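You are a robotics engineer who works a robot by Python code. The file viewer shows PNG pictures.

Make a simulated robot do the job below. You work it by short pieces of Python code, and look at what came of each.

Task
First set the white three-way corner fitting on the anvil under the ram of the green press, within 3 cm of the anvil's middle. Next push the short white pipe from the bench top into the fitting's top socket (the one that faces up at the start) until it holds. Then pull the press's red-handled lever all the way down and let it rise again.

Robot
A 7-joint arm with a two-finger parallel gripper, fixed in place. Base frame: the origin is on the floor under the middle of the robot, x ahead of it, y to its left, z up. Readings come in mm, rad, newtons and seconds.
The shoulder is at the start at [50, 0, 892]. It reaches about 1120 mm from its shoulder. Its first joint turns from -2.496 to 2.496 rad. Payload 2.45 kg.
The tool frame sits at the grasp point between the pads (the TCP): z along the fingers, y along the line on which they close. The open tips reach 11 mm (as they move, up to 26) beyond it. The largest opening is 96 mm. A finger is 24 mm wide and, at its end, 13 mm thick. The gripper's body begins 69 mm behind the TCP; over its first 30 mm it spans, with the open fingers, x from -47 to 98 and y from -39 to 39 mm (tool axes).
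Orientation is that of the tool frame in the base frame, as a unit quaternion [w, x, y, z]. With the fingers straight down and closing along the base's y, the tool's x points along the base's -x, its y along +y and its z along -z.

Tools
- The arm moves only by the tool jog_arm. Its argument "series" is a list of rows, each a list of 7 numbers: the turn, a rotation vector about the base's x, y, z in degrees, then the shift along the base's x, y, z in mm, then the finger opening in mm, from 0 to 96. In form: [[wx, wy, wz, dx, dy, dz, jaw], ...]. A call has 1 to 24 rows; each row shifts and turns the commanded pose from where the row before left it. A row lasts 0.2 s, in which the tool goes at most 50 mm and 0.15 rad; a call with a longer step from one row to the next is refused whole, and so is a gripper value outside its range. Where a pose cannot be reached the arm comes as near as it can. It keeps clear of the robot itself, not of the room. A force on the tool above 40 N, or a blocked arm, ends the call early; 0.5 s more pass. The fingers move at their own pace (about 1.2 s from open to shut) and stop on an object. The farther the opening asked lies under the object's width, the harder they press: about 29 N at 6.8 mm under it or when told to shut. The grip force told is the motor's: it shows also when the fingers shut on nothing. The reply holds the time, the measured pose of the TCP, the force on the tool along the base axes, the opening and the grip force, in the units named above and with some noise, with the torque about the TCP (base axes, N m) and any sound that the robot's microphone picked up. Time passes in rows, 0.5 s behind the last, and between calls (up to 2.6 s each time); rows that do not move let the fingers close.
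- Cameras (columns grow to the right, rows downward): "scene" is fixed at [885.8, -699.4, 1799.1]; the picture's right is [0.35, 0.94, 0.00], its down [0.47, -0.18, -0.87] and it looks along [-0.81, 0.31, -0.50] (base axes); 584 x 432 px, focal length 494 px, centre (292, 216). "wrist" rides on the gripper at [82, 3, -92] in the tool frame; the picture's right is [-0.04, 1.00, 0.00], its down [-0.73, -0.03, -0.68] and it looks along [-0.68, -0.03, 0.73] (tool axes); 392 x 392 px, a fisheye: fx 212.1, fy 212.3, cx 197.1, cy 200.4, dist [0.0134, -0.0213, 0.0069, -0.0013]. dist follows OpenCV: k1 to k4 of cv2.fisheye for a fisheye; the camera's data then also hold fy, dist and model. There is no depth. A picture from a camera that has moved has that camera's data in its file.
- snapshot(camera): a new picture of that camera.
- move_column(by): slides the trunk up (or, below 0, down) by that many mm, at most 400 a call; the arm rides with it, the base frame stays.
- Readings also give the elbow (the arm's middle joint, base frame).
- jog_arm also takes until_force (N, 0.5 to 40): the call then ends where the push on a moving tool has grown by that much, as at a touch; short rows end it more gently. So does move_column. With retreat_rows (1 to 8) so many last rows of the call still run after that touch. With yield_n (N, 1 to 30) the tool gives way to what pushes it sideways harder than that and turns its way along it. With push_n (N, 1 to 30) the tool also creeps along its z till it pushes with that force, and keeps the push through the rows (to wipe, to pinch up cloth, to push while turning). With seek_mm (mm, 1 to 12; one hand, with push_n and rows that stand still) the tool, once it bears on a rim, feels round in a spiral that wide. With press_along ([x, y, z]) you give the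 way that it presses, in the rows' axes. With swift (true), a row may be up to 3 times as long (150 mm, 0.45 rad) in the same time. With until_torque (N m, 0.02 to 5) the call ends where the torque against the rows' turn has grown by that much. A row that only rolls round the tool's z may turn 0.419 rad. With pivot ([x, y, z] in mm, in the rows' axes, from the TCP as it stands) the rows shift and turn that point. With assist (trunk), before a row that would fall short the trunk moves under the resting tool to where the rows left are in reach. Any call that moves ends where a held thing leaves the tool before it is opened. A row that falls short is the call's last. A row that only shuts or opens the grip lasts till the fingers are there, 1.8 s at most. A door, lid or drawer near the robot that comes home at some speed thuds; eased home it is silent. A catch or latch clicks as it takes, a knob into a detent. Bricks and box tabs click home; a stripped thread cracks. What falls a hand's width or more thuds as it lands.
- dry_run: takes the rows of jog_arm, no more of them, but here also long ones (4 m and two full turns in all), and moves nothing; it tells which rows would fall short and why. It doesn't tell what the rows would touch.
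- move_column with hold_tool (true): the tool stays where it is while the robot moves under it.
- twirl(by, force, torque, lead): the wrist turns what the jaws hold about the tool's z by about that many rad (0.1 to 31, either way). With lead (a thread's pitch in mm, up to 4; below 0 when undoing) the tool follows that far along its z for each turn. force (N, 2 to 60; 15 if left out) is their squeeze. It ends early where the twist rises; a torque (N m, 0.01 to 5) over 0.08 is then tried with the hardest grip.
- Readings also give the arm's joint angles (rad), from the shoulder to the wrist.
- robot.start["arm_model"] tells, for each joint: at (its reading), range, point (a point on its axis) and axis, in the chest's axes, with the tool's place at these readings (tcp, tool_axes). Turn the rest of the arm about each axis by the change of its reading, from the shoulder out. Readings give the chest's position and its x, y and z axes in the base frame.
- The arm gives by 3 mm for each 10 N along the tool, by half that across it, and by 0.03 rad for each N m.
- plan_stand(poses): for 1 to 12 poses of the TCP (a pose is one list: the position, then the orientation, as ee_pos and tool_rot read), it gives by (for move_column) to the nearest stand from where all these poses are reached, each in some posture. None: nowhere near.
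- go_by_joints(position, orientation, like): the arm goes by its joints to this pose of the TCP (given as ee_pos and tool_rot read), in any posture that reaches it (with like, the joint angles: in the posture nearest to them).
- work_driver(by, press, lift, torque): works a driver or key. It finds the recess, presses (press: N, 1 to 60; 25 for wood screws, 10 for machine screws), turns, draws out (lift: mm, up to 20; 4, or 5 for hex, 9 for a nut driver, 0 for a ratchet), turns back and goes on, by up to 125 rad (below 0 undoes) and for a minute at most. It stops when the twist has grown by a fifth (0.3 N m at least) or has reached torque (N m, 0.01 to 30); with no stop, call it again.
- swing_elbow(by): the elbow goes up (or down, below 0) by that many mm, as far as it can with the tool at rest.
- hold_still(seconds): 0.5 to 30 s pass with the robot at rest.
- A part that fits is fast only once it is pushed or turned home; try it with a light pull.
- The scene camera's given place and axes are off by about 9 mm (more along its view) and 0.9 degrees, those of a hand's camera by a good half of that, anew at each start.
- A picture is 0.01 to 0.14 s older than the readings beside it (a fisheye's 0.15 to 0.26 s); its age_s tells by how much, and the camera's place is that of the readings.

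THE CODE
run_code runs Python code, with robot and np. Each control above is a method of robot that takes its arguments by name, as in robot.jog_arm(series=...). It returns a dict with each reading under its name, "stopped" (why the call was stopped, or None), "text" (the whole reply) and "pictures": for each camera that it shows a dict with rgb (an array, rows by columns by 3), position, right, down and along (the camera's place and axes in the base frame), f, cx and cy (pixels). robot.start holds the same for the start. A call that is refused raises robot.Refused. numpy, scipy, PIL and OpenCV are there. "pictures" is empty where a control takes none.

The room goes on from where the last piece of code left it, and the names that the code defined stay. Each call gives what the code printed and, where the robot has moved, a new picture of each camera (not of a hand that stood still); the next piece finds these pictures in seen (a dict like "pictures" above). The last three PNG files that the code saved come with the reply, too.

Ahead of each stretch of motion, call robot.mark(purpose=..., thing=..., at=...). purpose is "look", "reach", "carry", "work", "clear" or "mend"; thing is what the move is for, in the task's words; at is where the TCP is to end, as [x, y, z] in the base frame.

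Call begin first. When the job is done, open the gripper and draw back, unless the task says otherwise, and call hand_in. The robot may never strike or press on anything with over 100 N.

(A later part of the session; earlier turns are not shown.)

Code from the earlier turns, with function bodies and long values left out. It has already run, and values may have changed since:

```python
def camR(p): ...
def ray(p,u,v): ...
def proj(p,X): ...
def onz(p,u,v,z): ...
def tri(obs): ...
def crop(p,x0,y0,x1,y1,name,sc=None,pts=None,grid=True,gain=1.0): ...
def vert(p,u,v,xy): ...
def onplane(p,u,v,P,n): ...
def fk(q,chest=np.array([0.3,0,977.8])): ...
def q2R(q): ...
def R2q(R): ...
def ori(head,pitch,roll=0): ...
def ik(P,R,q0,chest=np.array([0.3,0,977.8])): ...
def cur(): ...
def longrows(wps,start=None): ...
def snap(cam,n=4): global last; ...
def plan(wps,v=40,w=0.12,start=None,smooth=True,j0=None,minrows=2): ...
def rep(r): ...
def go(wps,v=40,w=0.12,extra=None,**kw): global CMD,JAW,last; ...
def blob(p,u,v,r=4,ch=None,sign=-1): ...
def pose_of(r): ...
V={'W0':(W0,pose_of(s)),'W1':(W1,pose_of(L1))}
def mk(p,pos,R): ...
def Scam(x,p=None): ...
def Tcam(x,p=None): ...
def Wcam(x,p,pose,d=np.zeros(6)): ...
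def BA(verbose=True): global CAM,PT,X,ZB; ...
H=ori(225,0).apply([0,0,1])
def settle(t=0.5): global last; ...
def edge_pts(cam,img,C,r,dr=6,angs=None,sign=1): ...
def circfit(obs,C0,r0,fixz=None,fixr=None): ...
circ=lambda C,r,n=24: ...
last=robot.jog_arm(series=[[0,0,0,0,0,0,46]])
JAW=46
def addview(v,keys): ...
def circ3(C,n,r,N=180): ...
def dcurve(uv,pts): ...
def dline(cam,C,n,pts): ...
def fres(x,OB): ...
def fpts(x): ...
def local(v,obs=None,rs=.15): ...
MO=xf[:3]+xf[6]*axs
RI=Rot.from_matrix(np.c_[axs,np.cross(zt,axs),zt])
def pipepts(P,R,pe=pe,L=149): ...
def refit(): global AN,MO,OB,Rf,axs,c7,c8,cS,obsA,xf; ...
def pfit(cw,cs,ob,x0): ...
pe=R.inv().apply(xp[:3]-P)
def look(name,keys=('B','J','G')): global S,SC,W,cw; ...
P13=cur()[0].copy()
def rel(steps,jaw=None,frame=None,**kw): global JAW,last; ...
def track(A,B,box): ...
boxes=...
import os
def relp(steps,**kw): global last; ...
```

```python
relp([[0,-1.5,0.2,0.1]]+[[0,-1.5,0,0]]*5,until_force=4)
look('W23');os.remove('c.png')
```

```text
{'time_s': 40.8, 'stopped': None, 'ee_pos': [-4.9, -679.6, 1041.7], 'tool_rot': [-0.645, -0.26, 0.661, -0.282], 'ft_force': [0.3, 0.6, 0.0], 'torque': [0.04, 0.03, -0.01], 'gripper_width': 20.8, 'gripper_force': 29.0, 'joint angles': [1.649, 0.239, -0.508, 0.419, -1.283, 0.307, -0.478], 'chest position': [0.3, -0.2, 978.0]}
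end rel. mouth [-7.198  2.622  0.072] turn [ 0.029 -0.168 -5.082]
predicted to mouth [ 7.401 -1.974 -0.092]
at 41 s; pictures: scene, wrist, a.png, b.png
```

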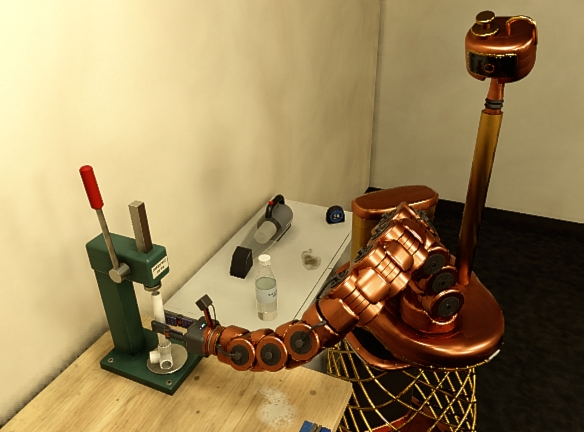

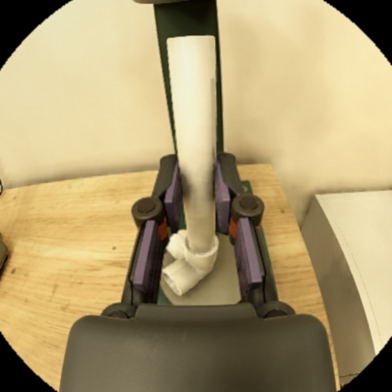

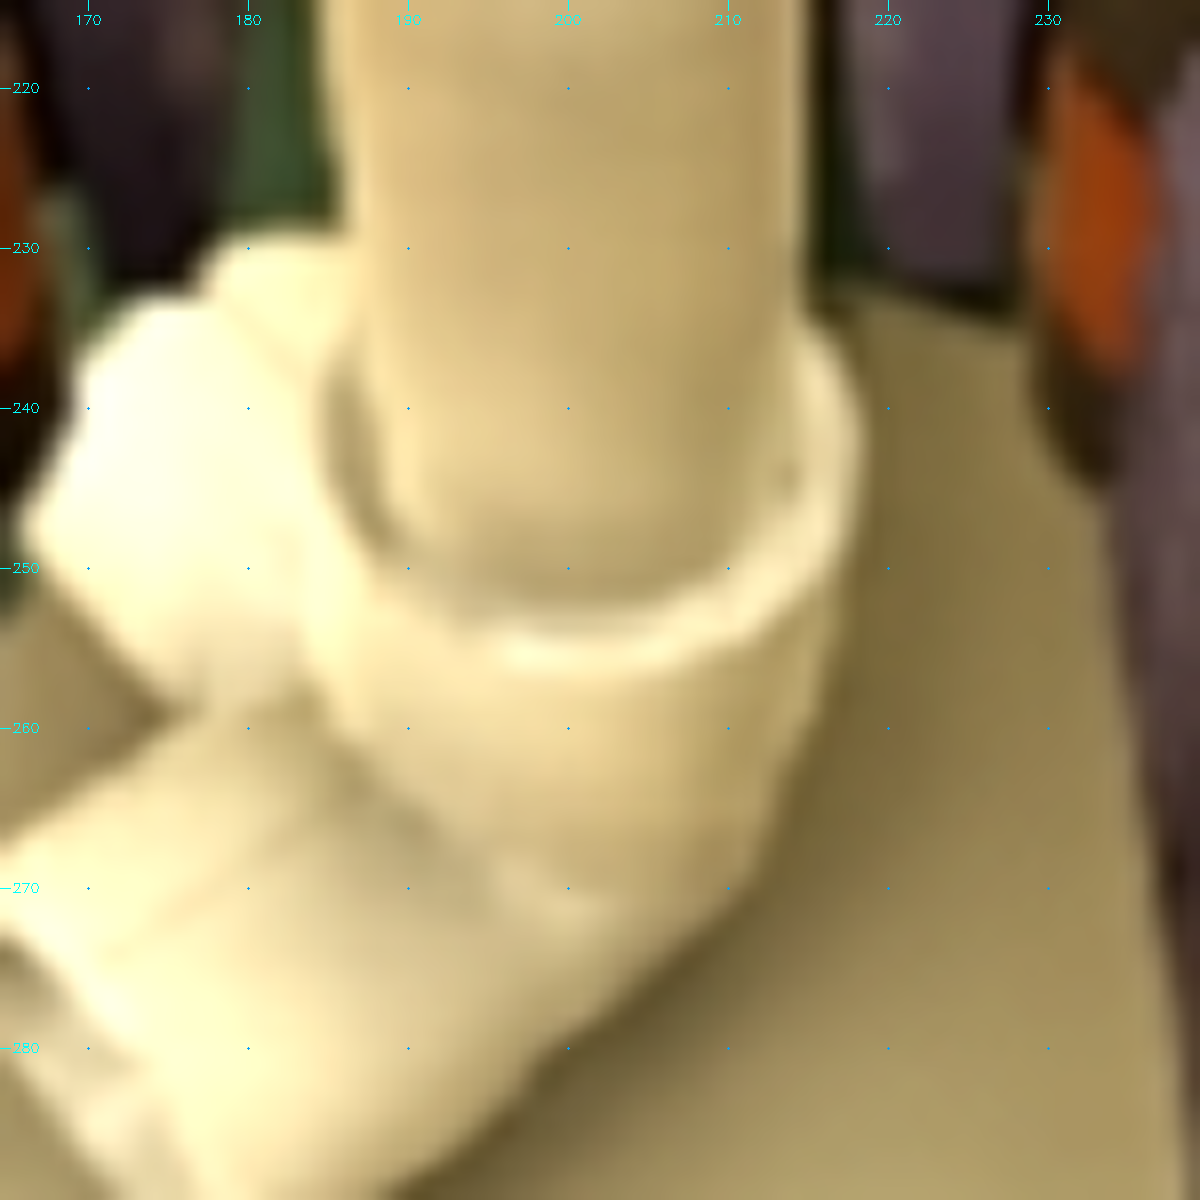

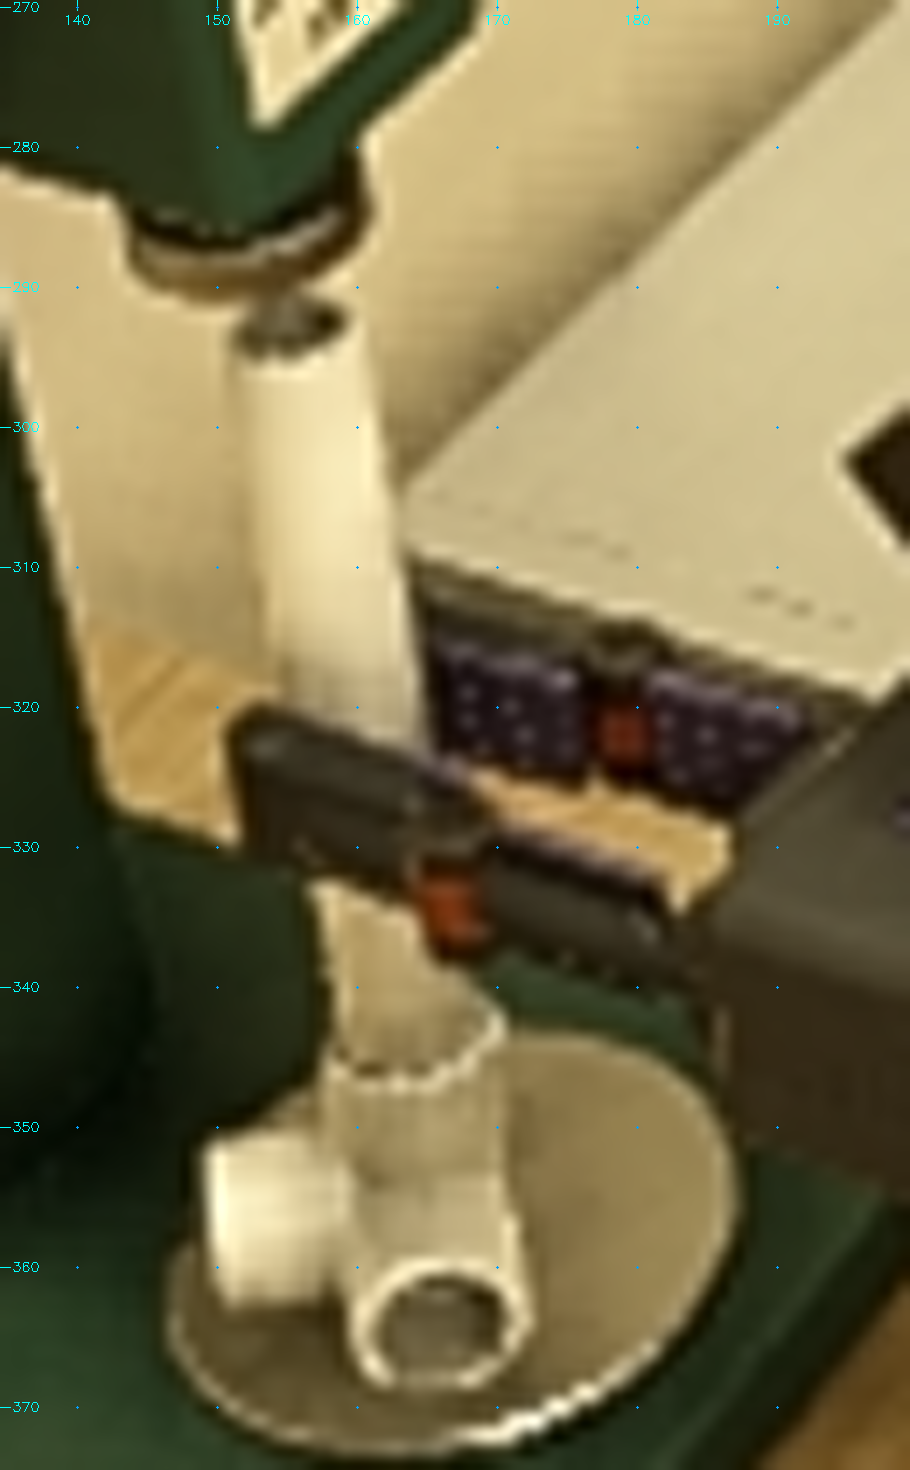

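```python
relp([[1.67,-1.0,-0.3,0]]*3+[[0,-1.8,0,0]]*12,until_force=25)
look('W24')
```

```text
{'time_s': 44.4, 'stopped': "stopped in row 15: the force on the tool changed by as much as was asked; the commanded pose now lies on the row's line, as far along as the tool got", 'ee_pos': [-7.4, -676.9, 1029.1], 'tool_rot': [-0.636, -0.229, 0.667, -0.313], 'ft_force': [-0.3, 0.7, 3.4], 'torque': [-0.09, -0.01, -0.01], 'gripper_width': 20.8, 'gripper_force': 28.9, 'joint angles': [1.634, 0.25, -0.501, 0.428, -1.321, 0.318, -0.33], 'chest position': [0.3, 0.1, 977.8]}
['heard: snap', "stopped in row 15: the force on the tool changed by as much as was asked; the commanded pose now lies on the row's line, as far along as the tool got"]
end rel. mouth [-19.31    1.322   1.009] turn [0.188 0.624 0.03 ]
predicted to mouth [19.319 -1.335 -0.794]
at 44 s; pictures: scene, wrist, a.png, b.png, c.png
```

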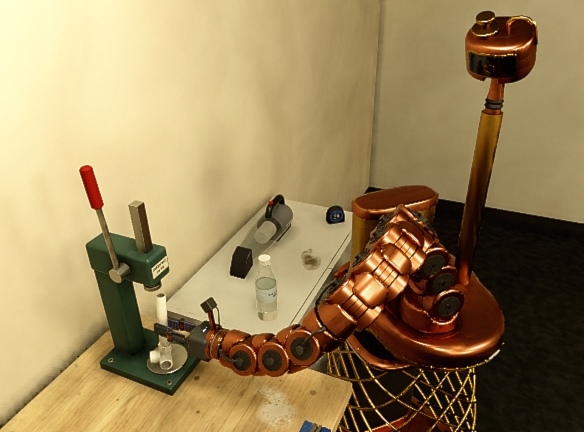

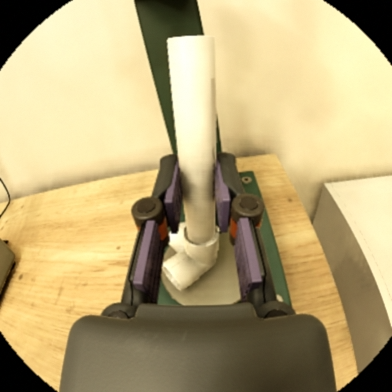

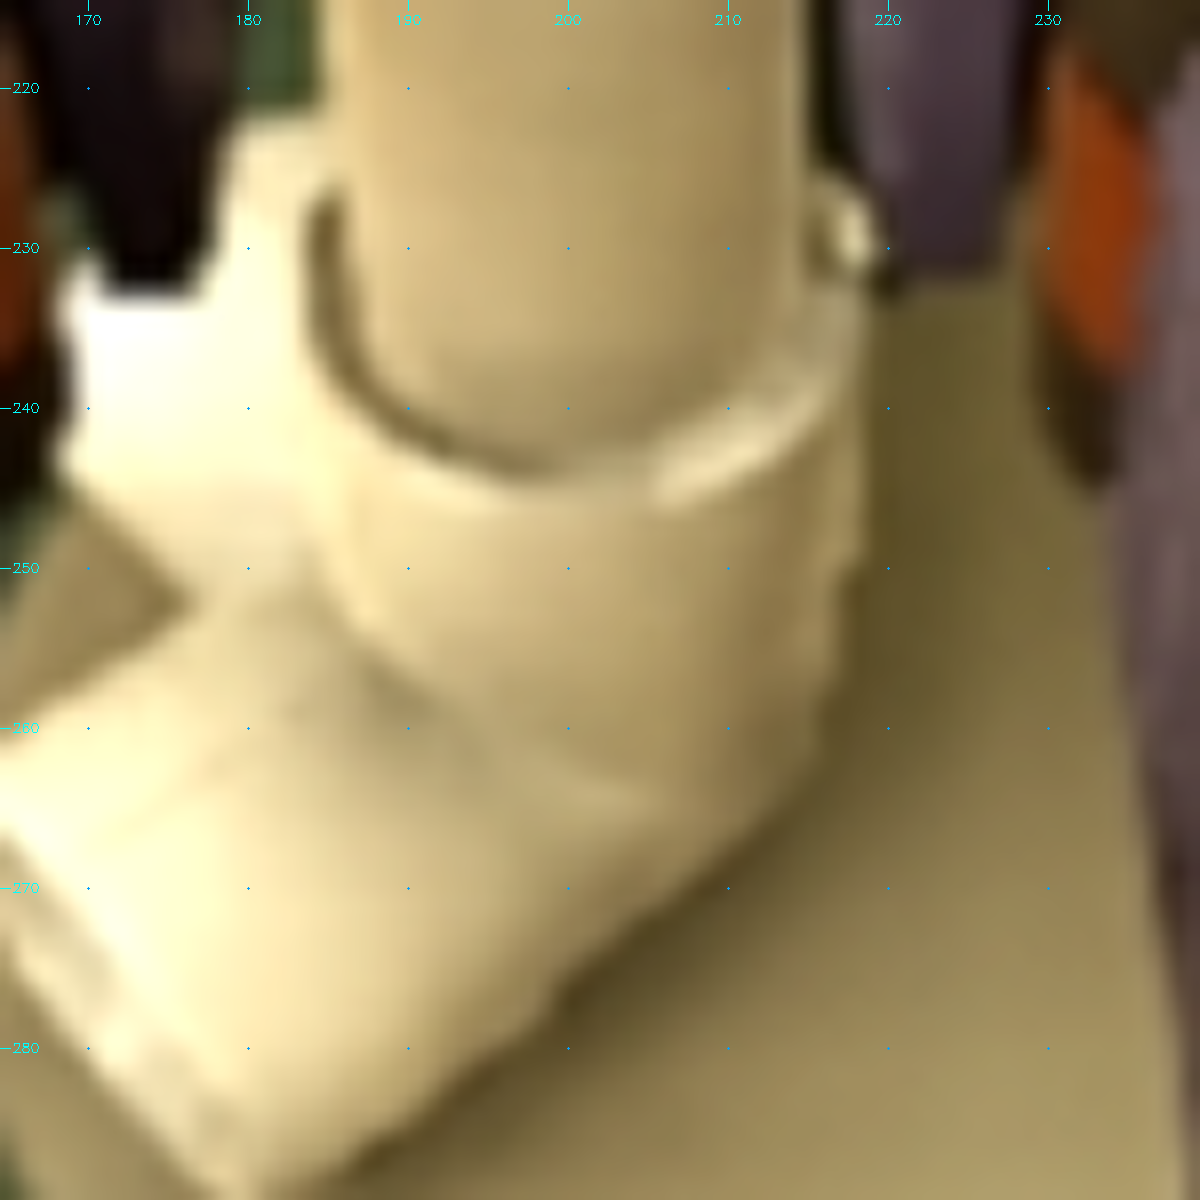

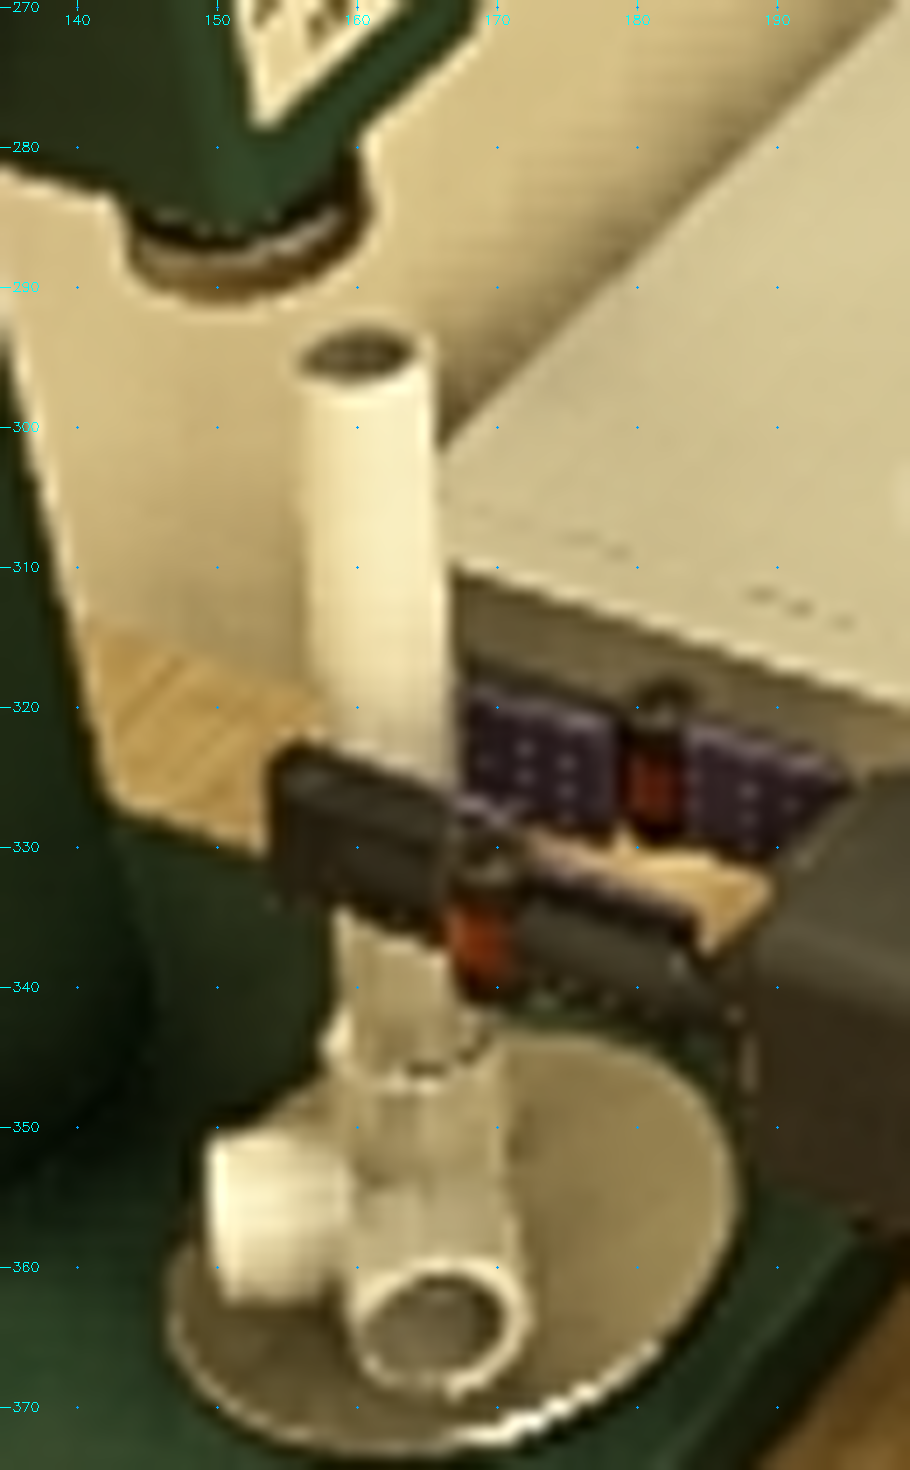

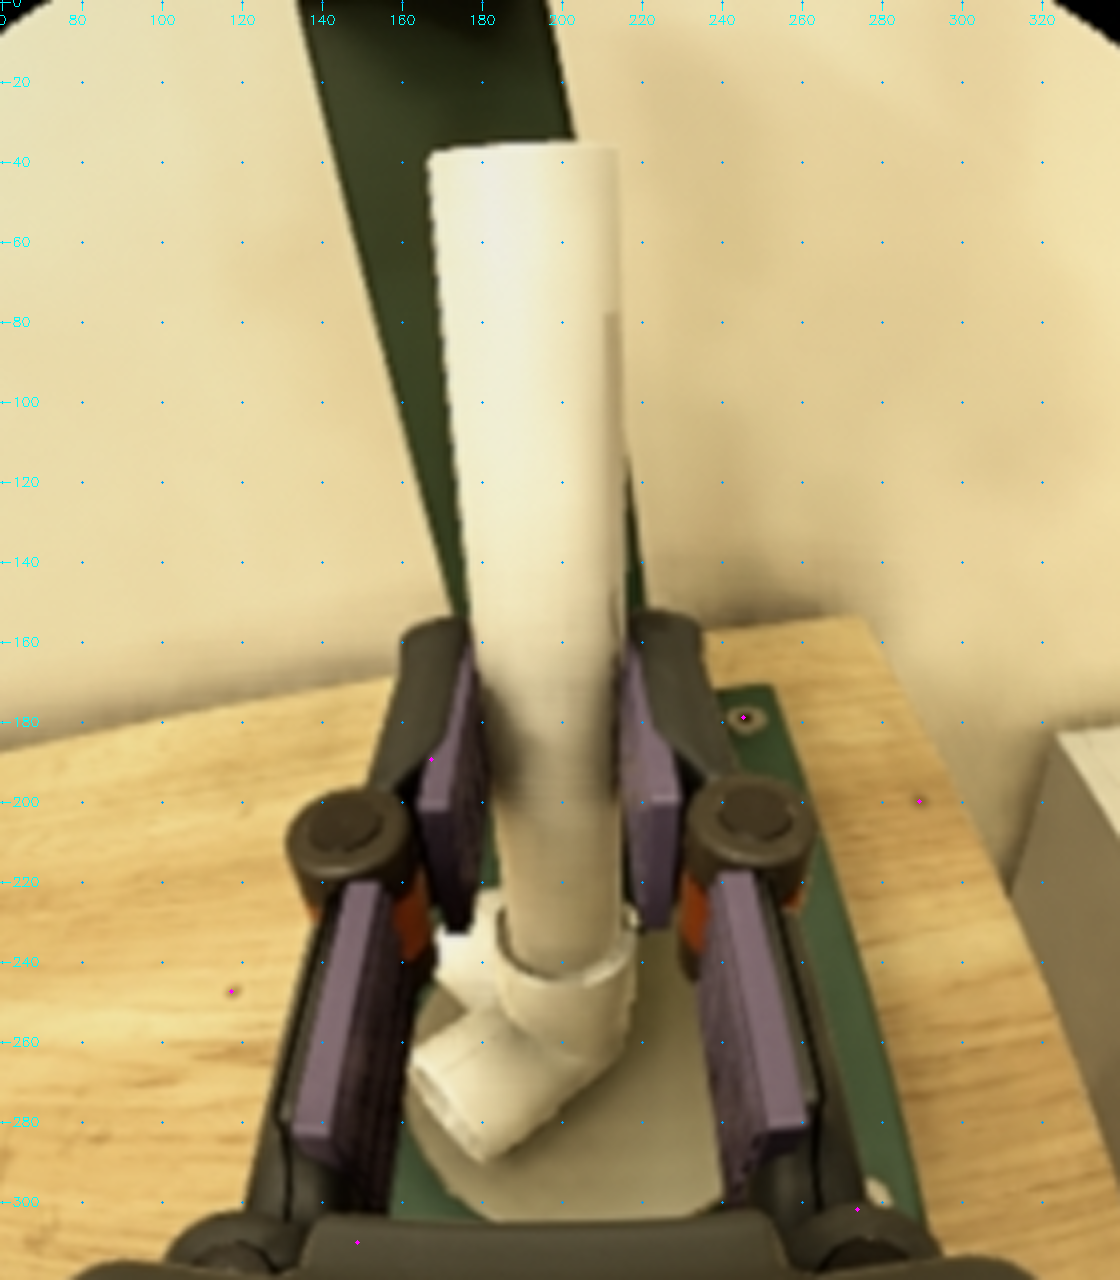

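```python
robot.mark(purpose='work',thing='short white pipe (light pull to check it holds)',at=(cur()[0]+RI.apply([3,0,0])).round().tolist())
relp([[0,1.8,0,0]]*2)
look('W25')
bx={'sockA':(160,258,196,292),'body':(182,236,220,268),'G':(112,242,123,253),'J':(284,195,295,206),'b4':(238,172,254,186),'anvil':(220,292,240,303)}
print({k:track(V['W24'][0],W,b).round(2).tolist() for k,b in bx.items()})
os.remove('c.png')
```

```text
{'time_s': 45.1, 'stopped': None, 'ee_pos': [-6.8, -676.8, 1033.0], 'tool_rot': [-0.634, -0.232, 0.669, -0.31], 'ft_force': [-1.7, -0.1, -0.7], 'torque': [0.01, -0.02, -0.02], 'gripper_width': 20.8, 'gripper_force': 28.9, 'joint angles': [1.63, 0.246, -0.496, 0.428, -1.321, 0.312, -0.342], 'chest position': [0.3, -0.1, 978.0]}
end rel. mouth [-15.631   0.903  -0.124] turn [ 0.157  0.14  -0.295]
predicted to mouth [15.635 -0.822  0.164]
{'sockA': [0.03, 0.01], 'body': [0.05, -0.11], 'G': [-0.28, -0.36], 'J': [-0.06, -0.01], 'b4': [-0.0, -0.32], 'anvil': [0.01, 0.45]}
at 45 s; pictures: scene, wrist, a.png, b.png
```

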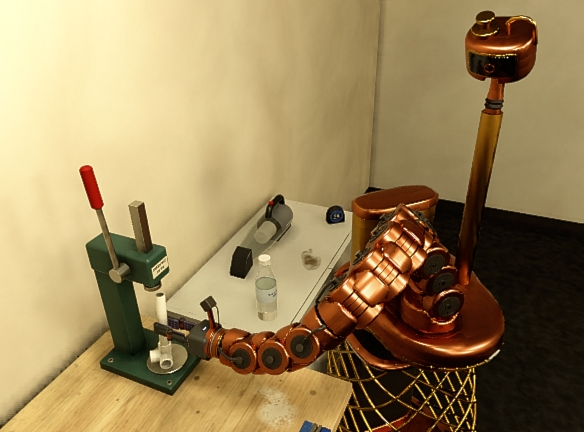

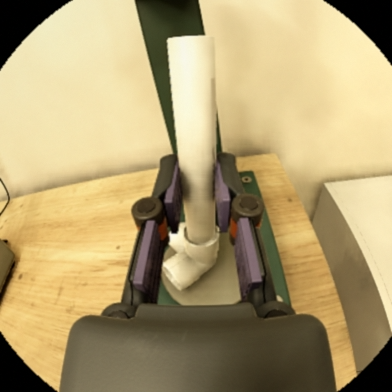

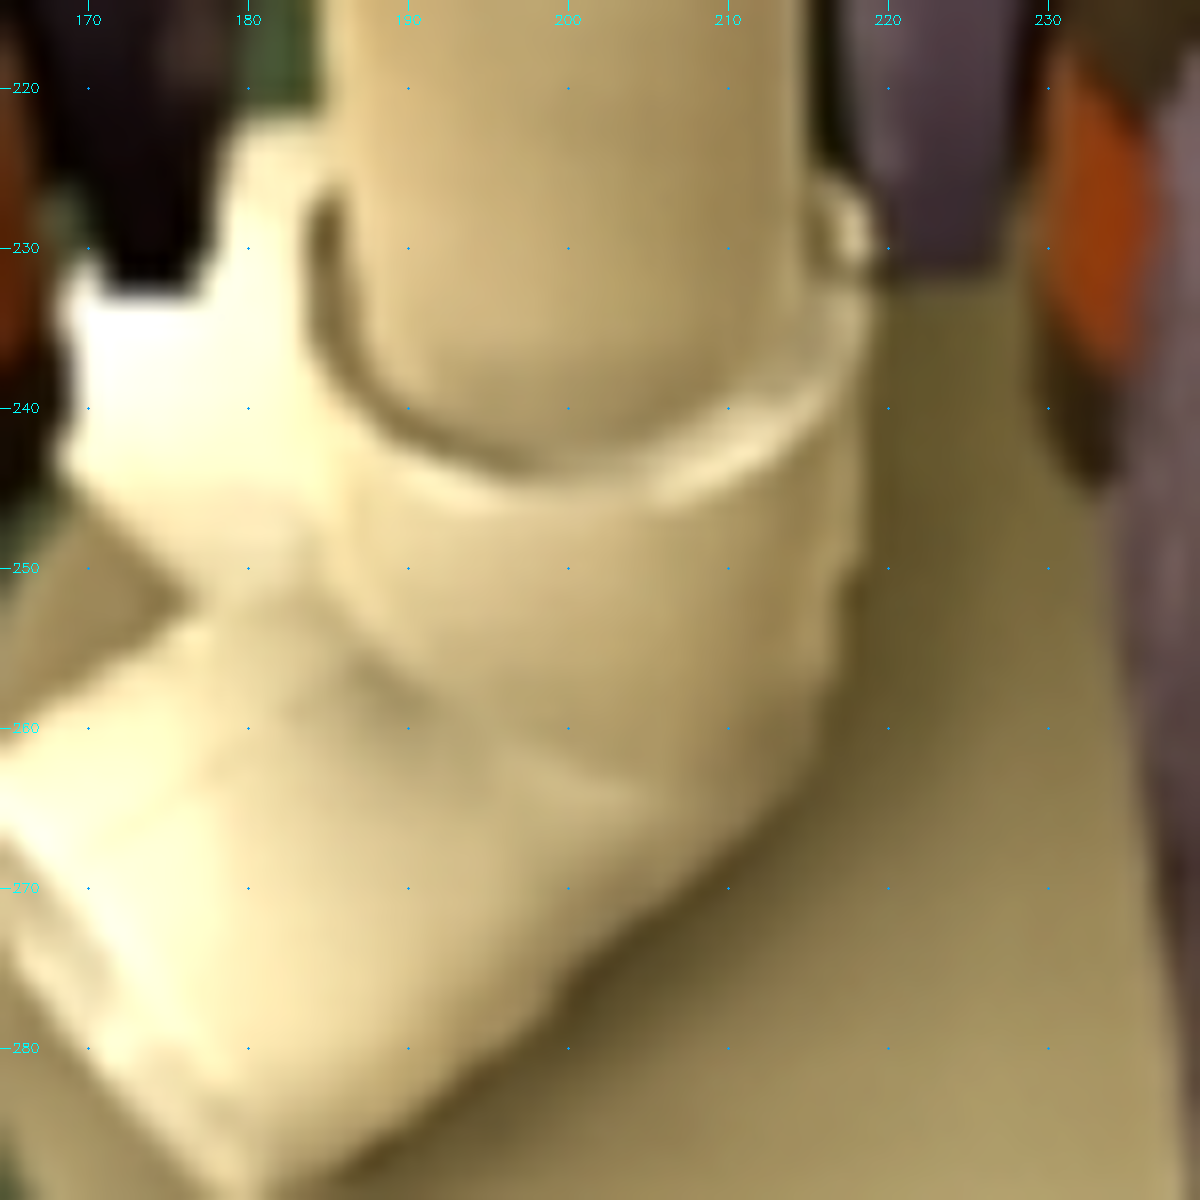

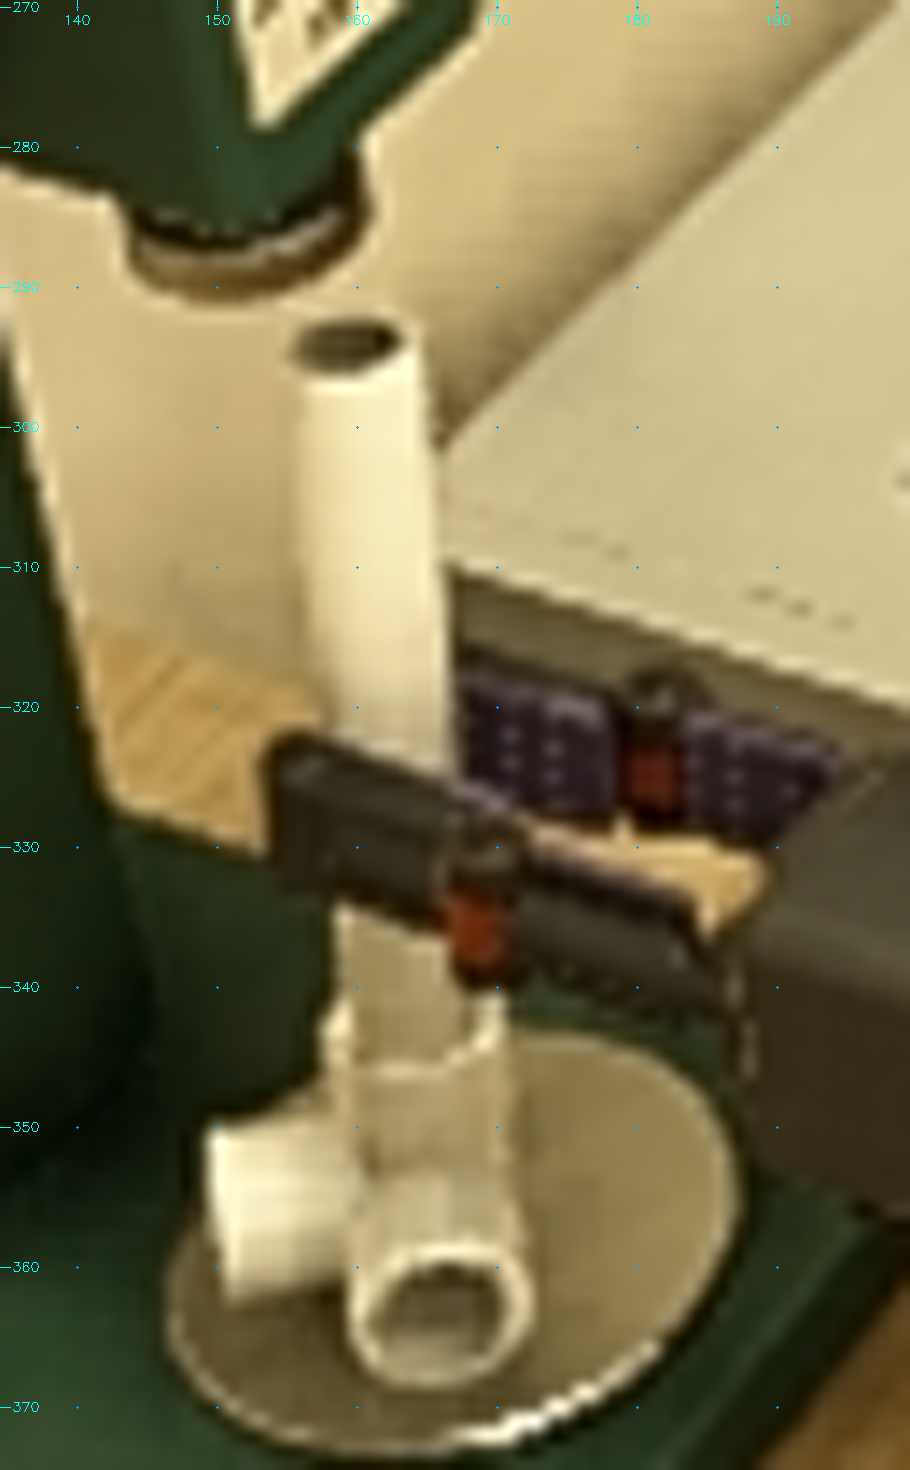

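```python
robot.mark(purpose='carry',thing='fitting with pipe, back onto the anvil',at=(cur()[0]+RI.apply([-3,0,0])).round().tolist())
relp([[0,-1.5,-1.0,0],[0,-1.6,-0.3,0]])
Wb=snap('wrist',4)
robot.mark(purpose='clear',thing='short white pipe',at=(cur()[0]-70*H).round().tolist())
rel([[0,0,0]]*3,jaw=28)
look('W26')
crop(W,120,20,280,310,'a.png',5)
```

```text
{'time_s': 45.7, 'stopped': None, 'ee_pos': [-4.7, -678.6, 1029.6], 'tool_rot': [-0.635, -0.231, 0.668, -0.31], 'ft_force': [-1.0, 0.2, 2.7], 'torque': [-0.04, 0.06, -0.05], 'gripper_width': 20.8, 'gripper_force': 28.7, 'joint angles': [1.632, 0.251, -0.494, 0.424, -1.323, 0.318, -0.347], 'chest position': [0.2, 0.0, 978.1]}
end rel. mouth [-19.298  -1.406  -0.079] turn [ 0.093  0.325 -0.28 ]
{'time_s': 46.7, 'stopped': None, 'ee_pos': [-4.9, -678.3, 1028.3], 'tool_rot': [-0.636, -0.23, 0.669, -0.31], 'ft_force': [-0.6, 0.1, 0.7], 'torque': [0.01, 0.05, -0.02], 'gripper_width': 27.8, 'gripper_force': 0.1, 'joint angles': [1.632, 0.251, -0.496, 0.424, -1.323, 0.319, -0.344], 'chest position': [0.3, -0.1, 978.0]}
['mean force: [-0.26, 0.13, 0.74]']
from P13 [-25.599   0.822   0.298]
predicted to mouth [20.527  1.014  0.224]
at 47 s; pictures: scene, wrist, b.png, c.png, a.png
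```

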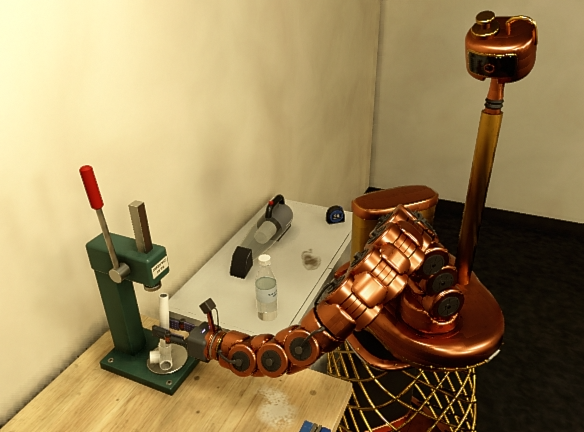

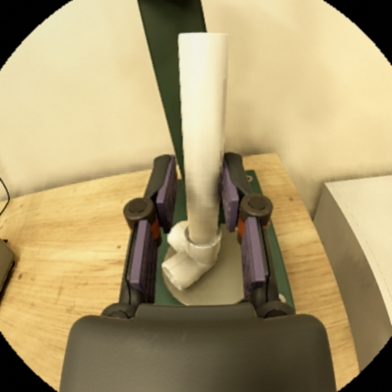

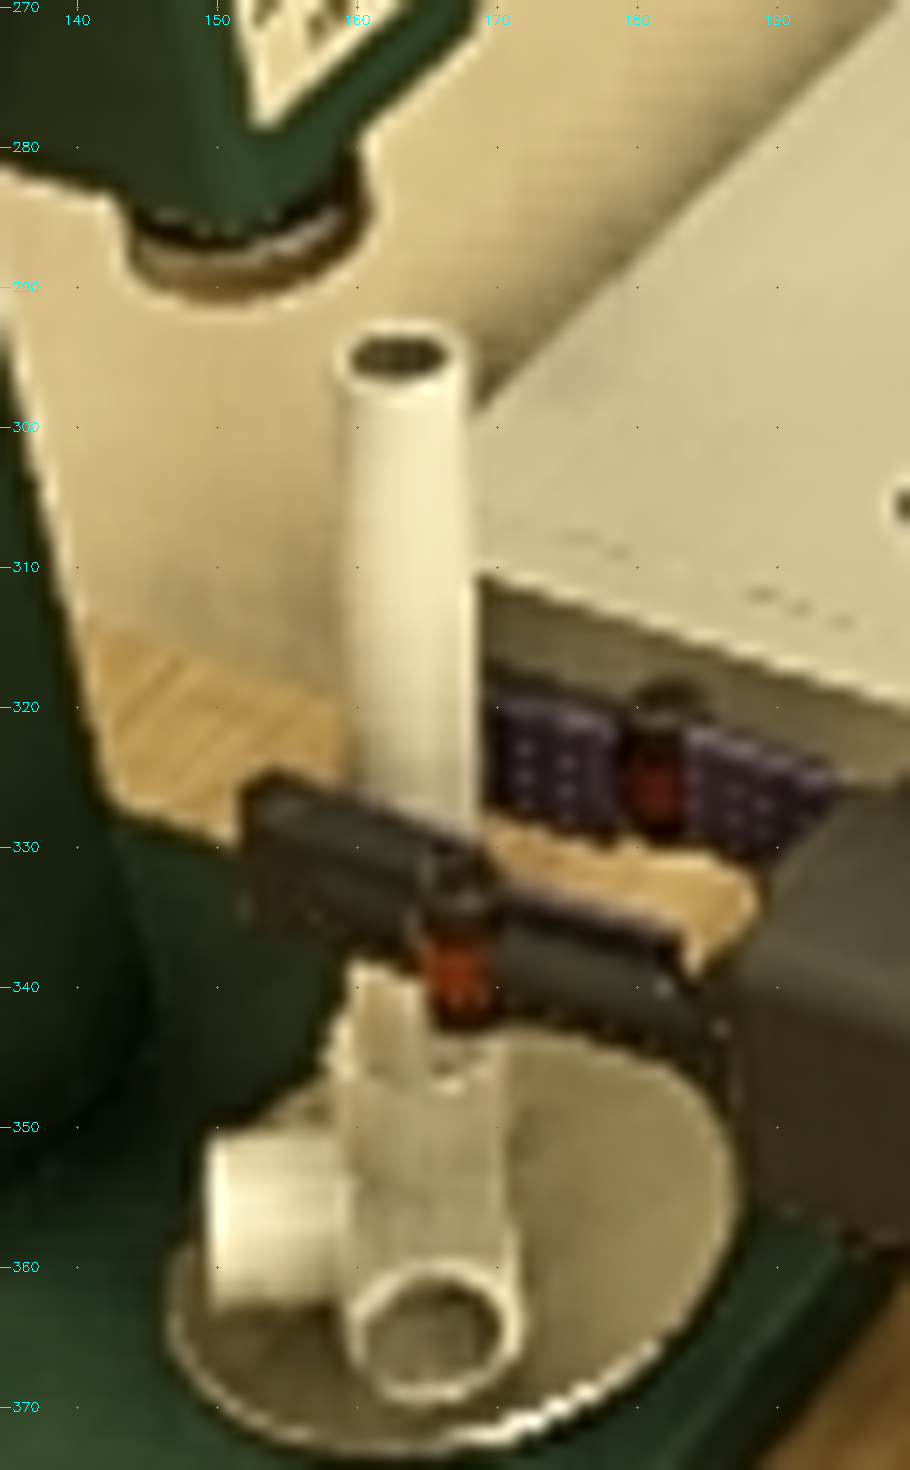

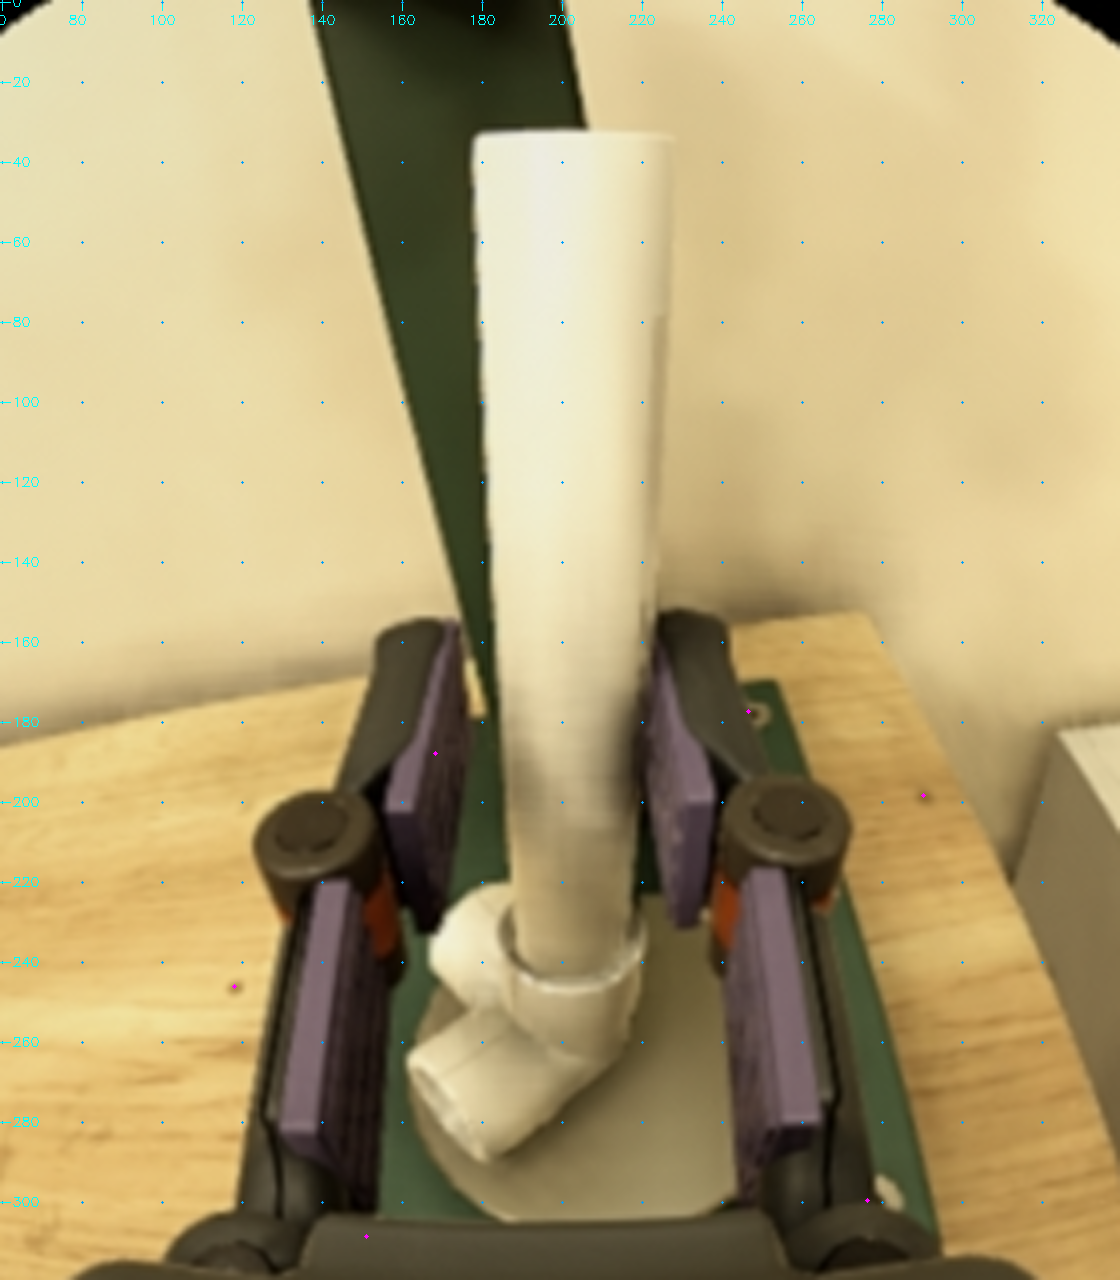

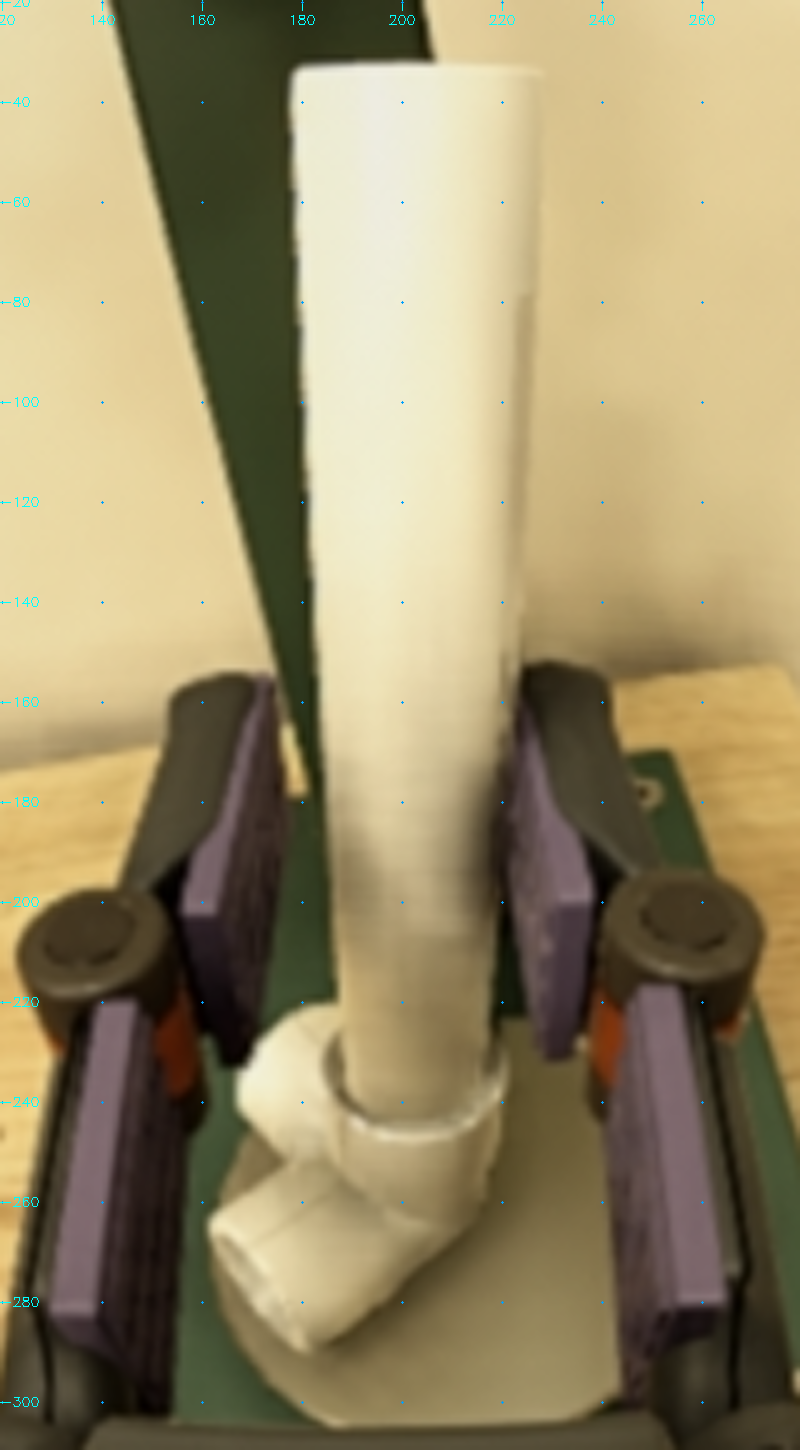

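```python
rel([[0,0,0]]*2,jaw=32)
look('W27')
print({k:track(V['W26'][0],W,b).round(2).tolist() for k,b in {'topL':(172,26,190,50),'sockA':(158,258,196,292),'body':(182,236,222,268)}.items()})
crop(W,120,20,280,310,'a.png',5);os.remove('c.png')
```

```text
{'time_s': 47.5, 'stopped': None, 'ee_pos': [-5.0, -678.4, 1028.2], 'tool_rot': [-0.635, -0.23, 0.668, -0.312], 'ft_force': [0.0, 0.1, 0.3], 'torque': [0.01, 0.0, 0.01], 'gripper_width': 31.7, 'gripper_force': 0.1, 'joint angles': [1.634, 0.251, -0.496, 0.424, -1.323, 0.319, -0.344], 'chest position': [0.3, -0.1, 978.0]}
['mean force: [0.08, 0.3, 0.13]']
from P13 [-25.697   0.834   0.441]
predicted to mouth [20.616  1.206  0.033]
{'topL': [7.35, -0.79], 'sockA': [0.33, 0.05], 'body': [1.32, -0.14]}
at 48 s; pictures: scene, wrist, b.png, a.png
```

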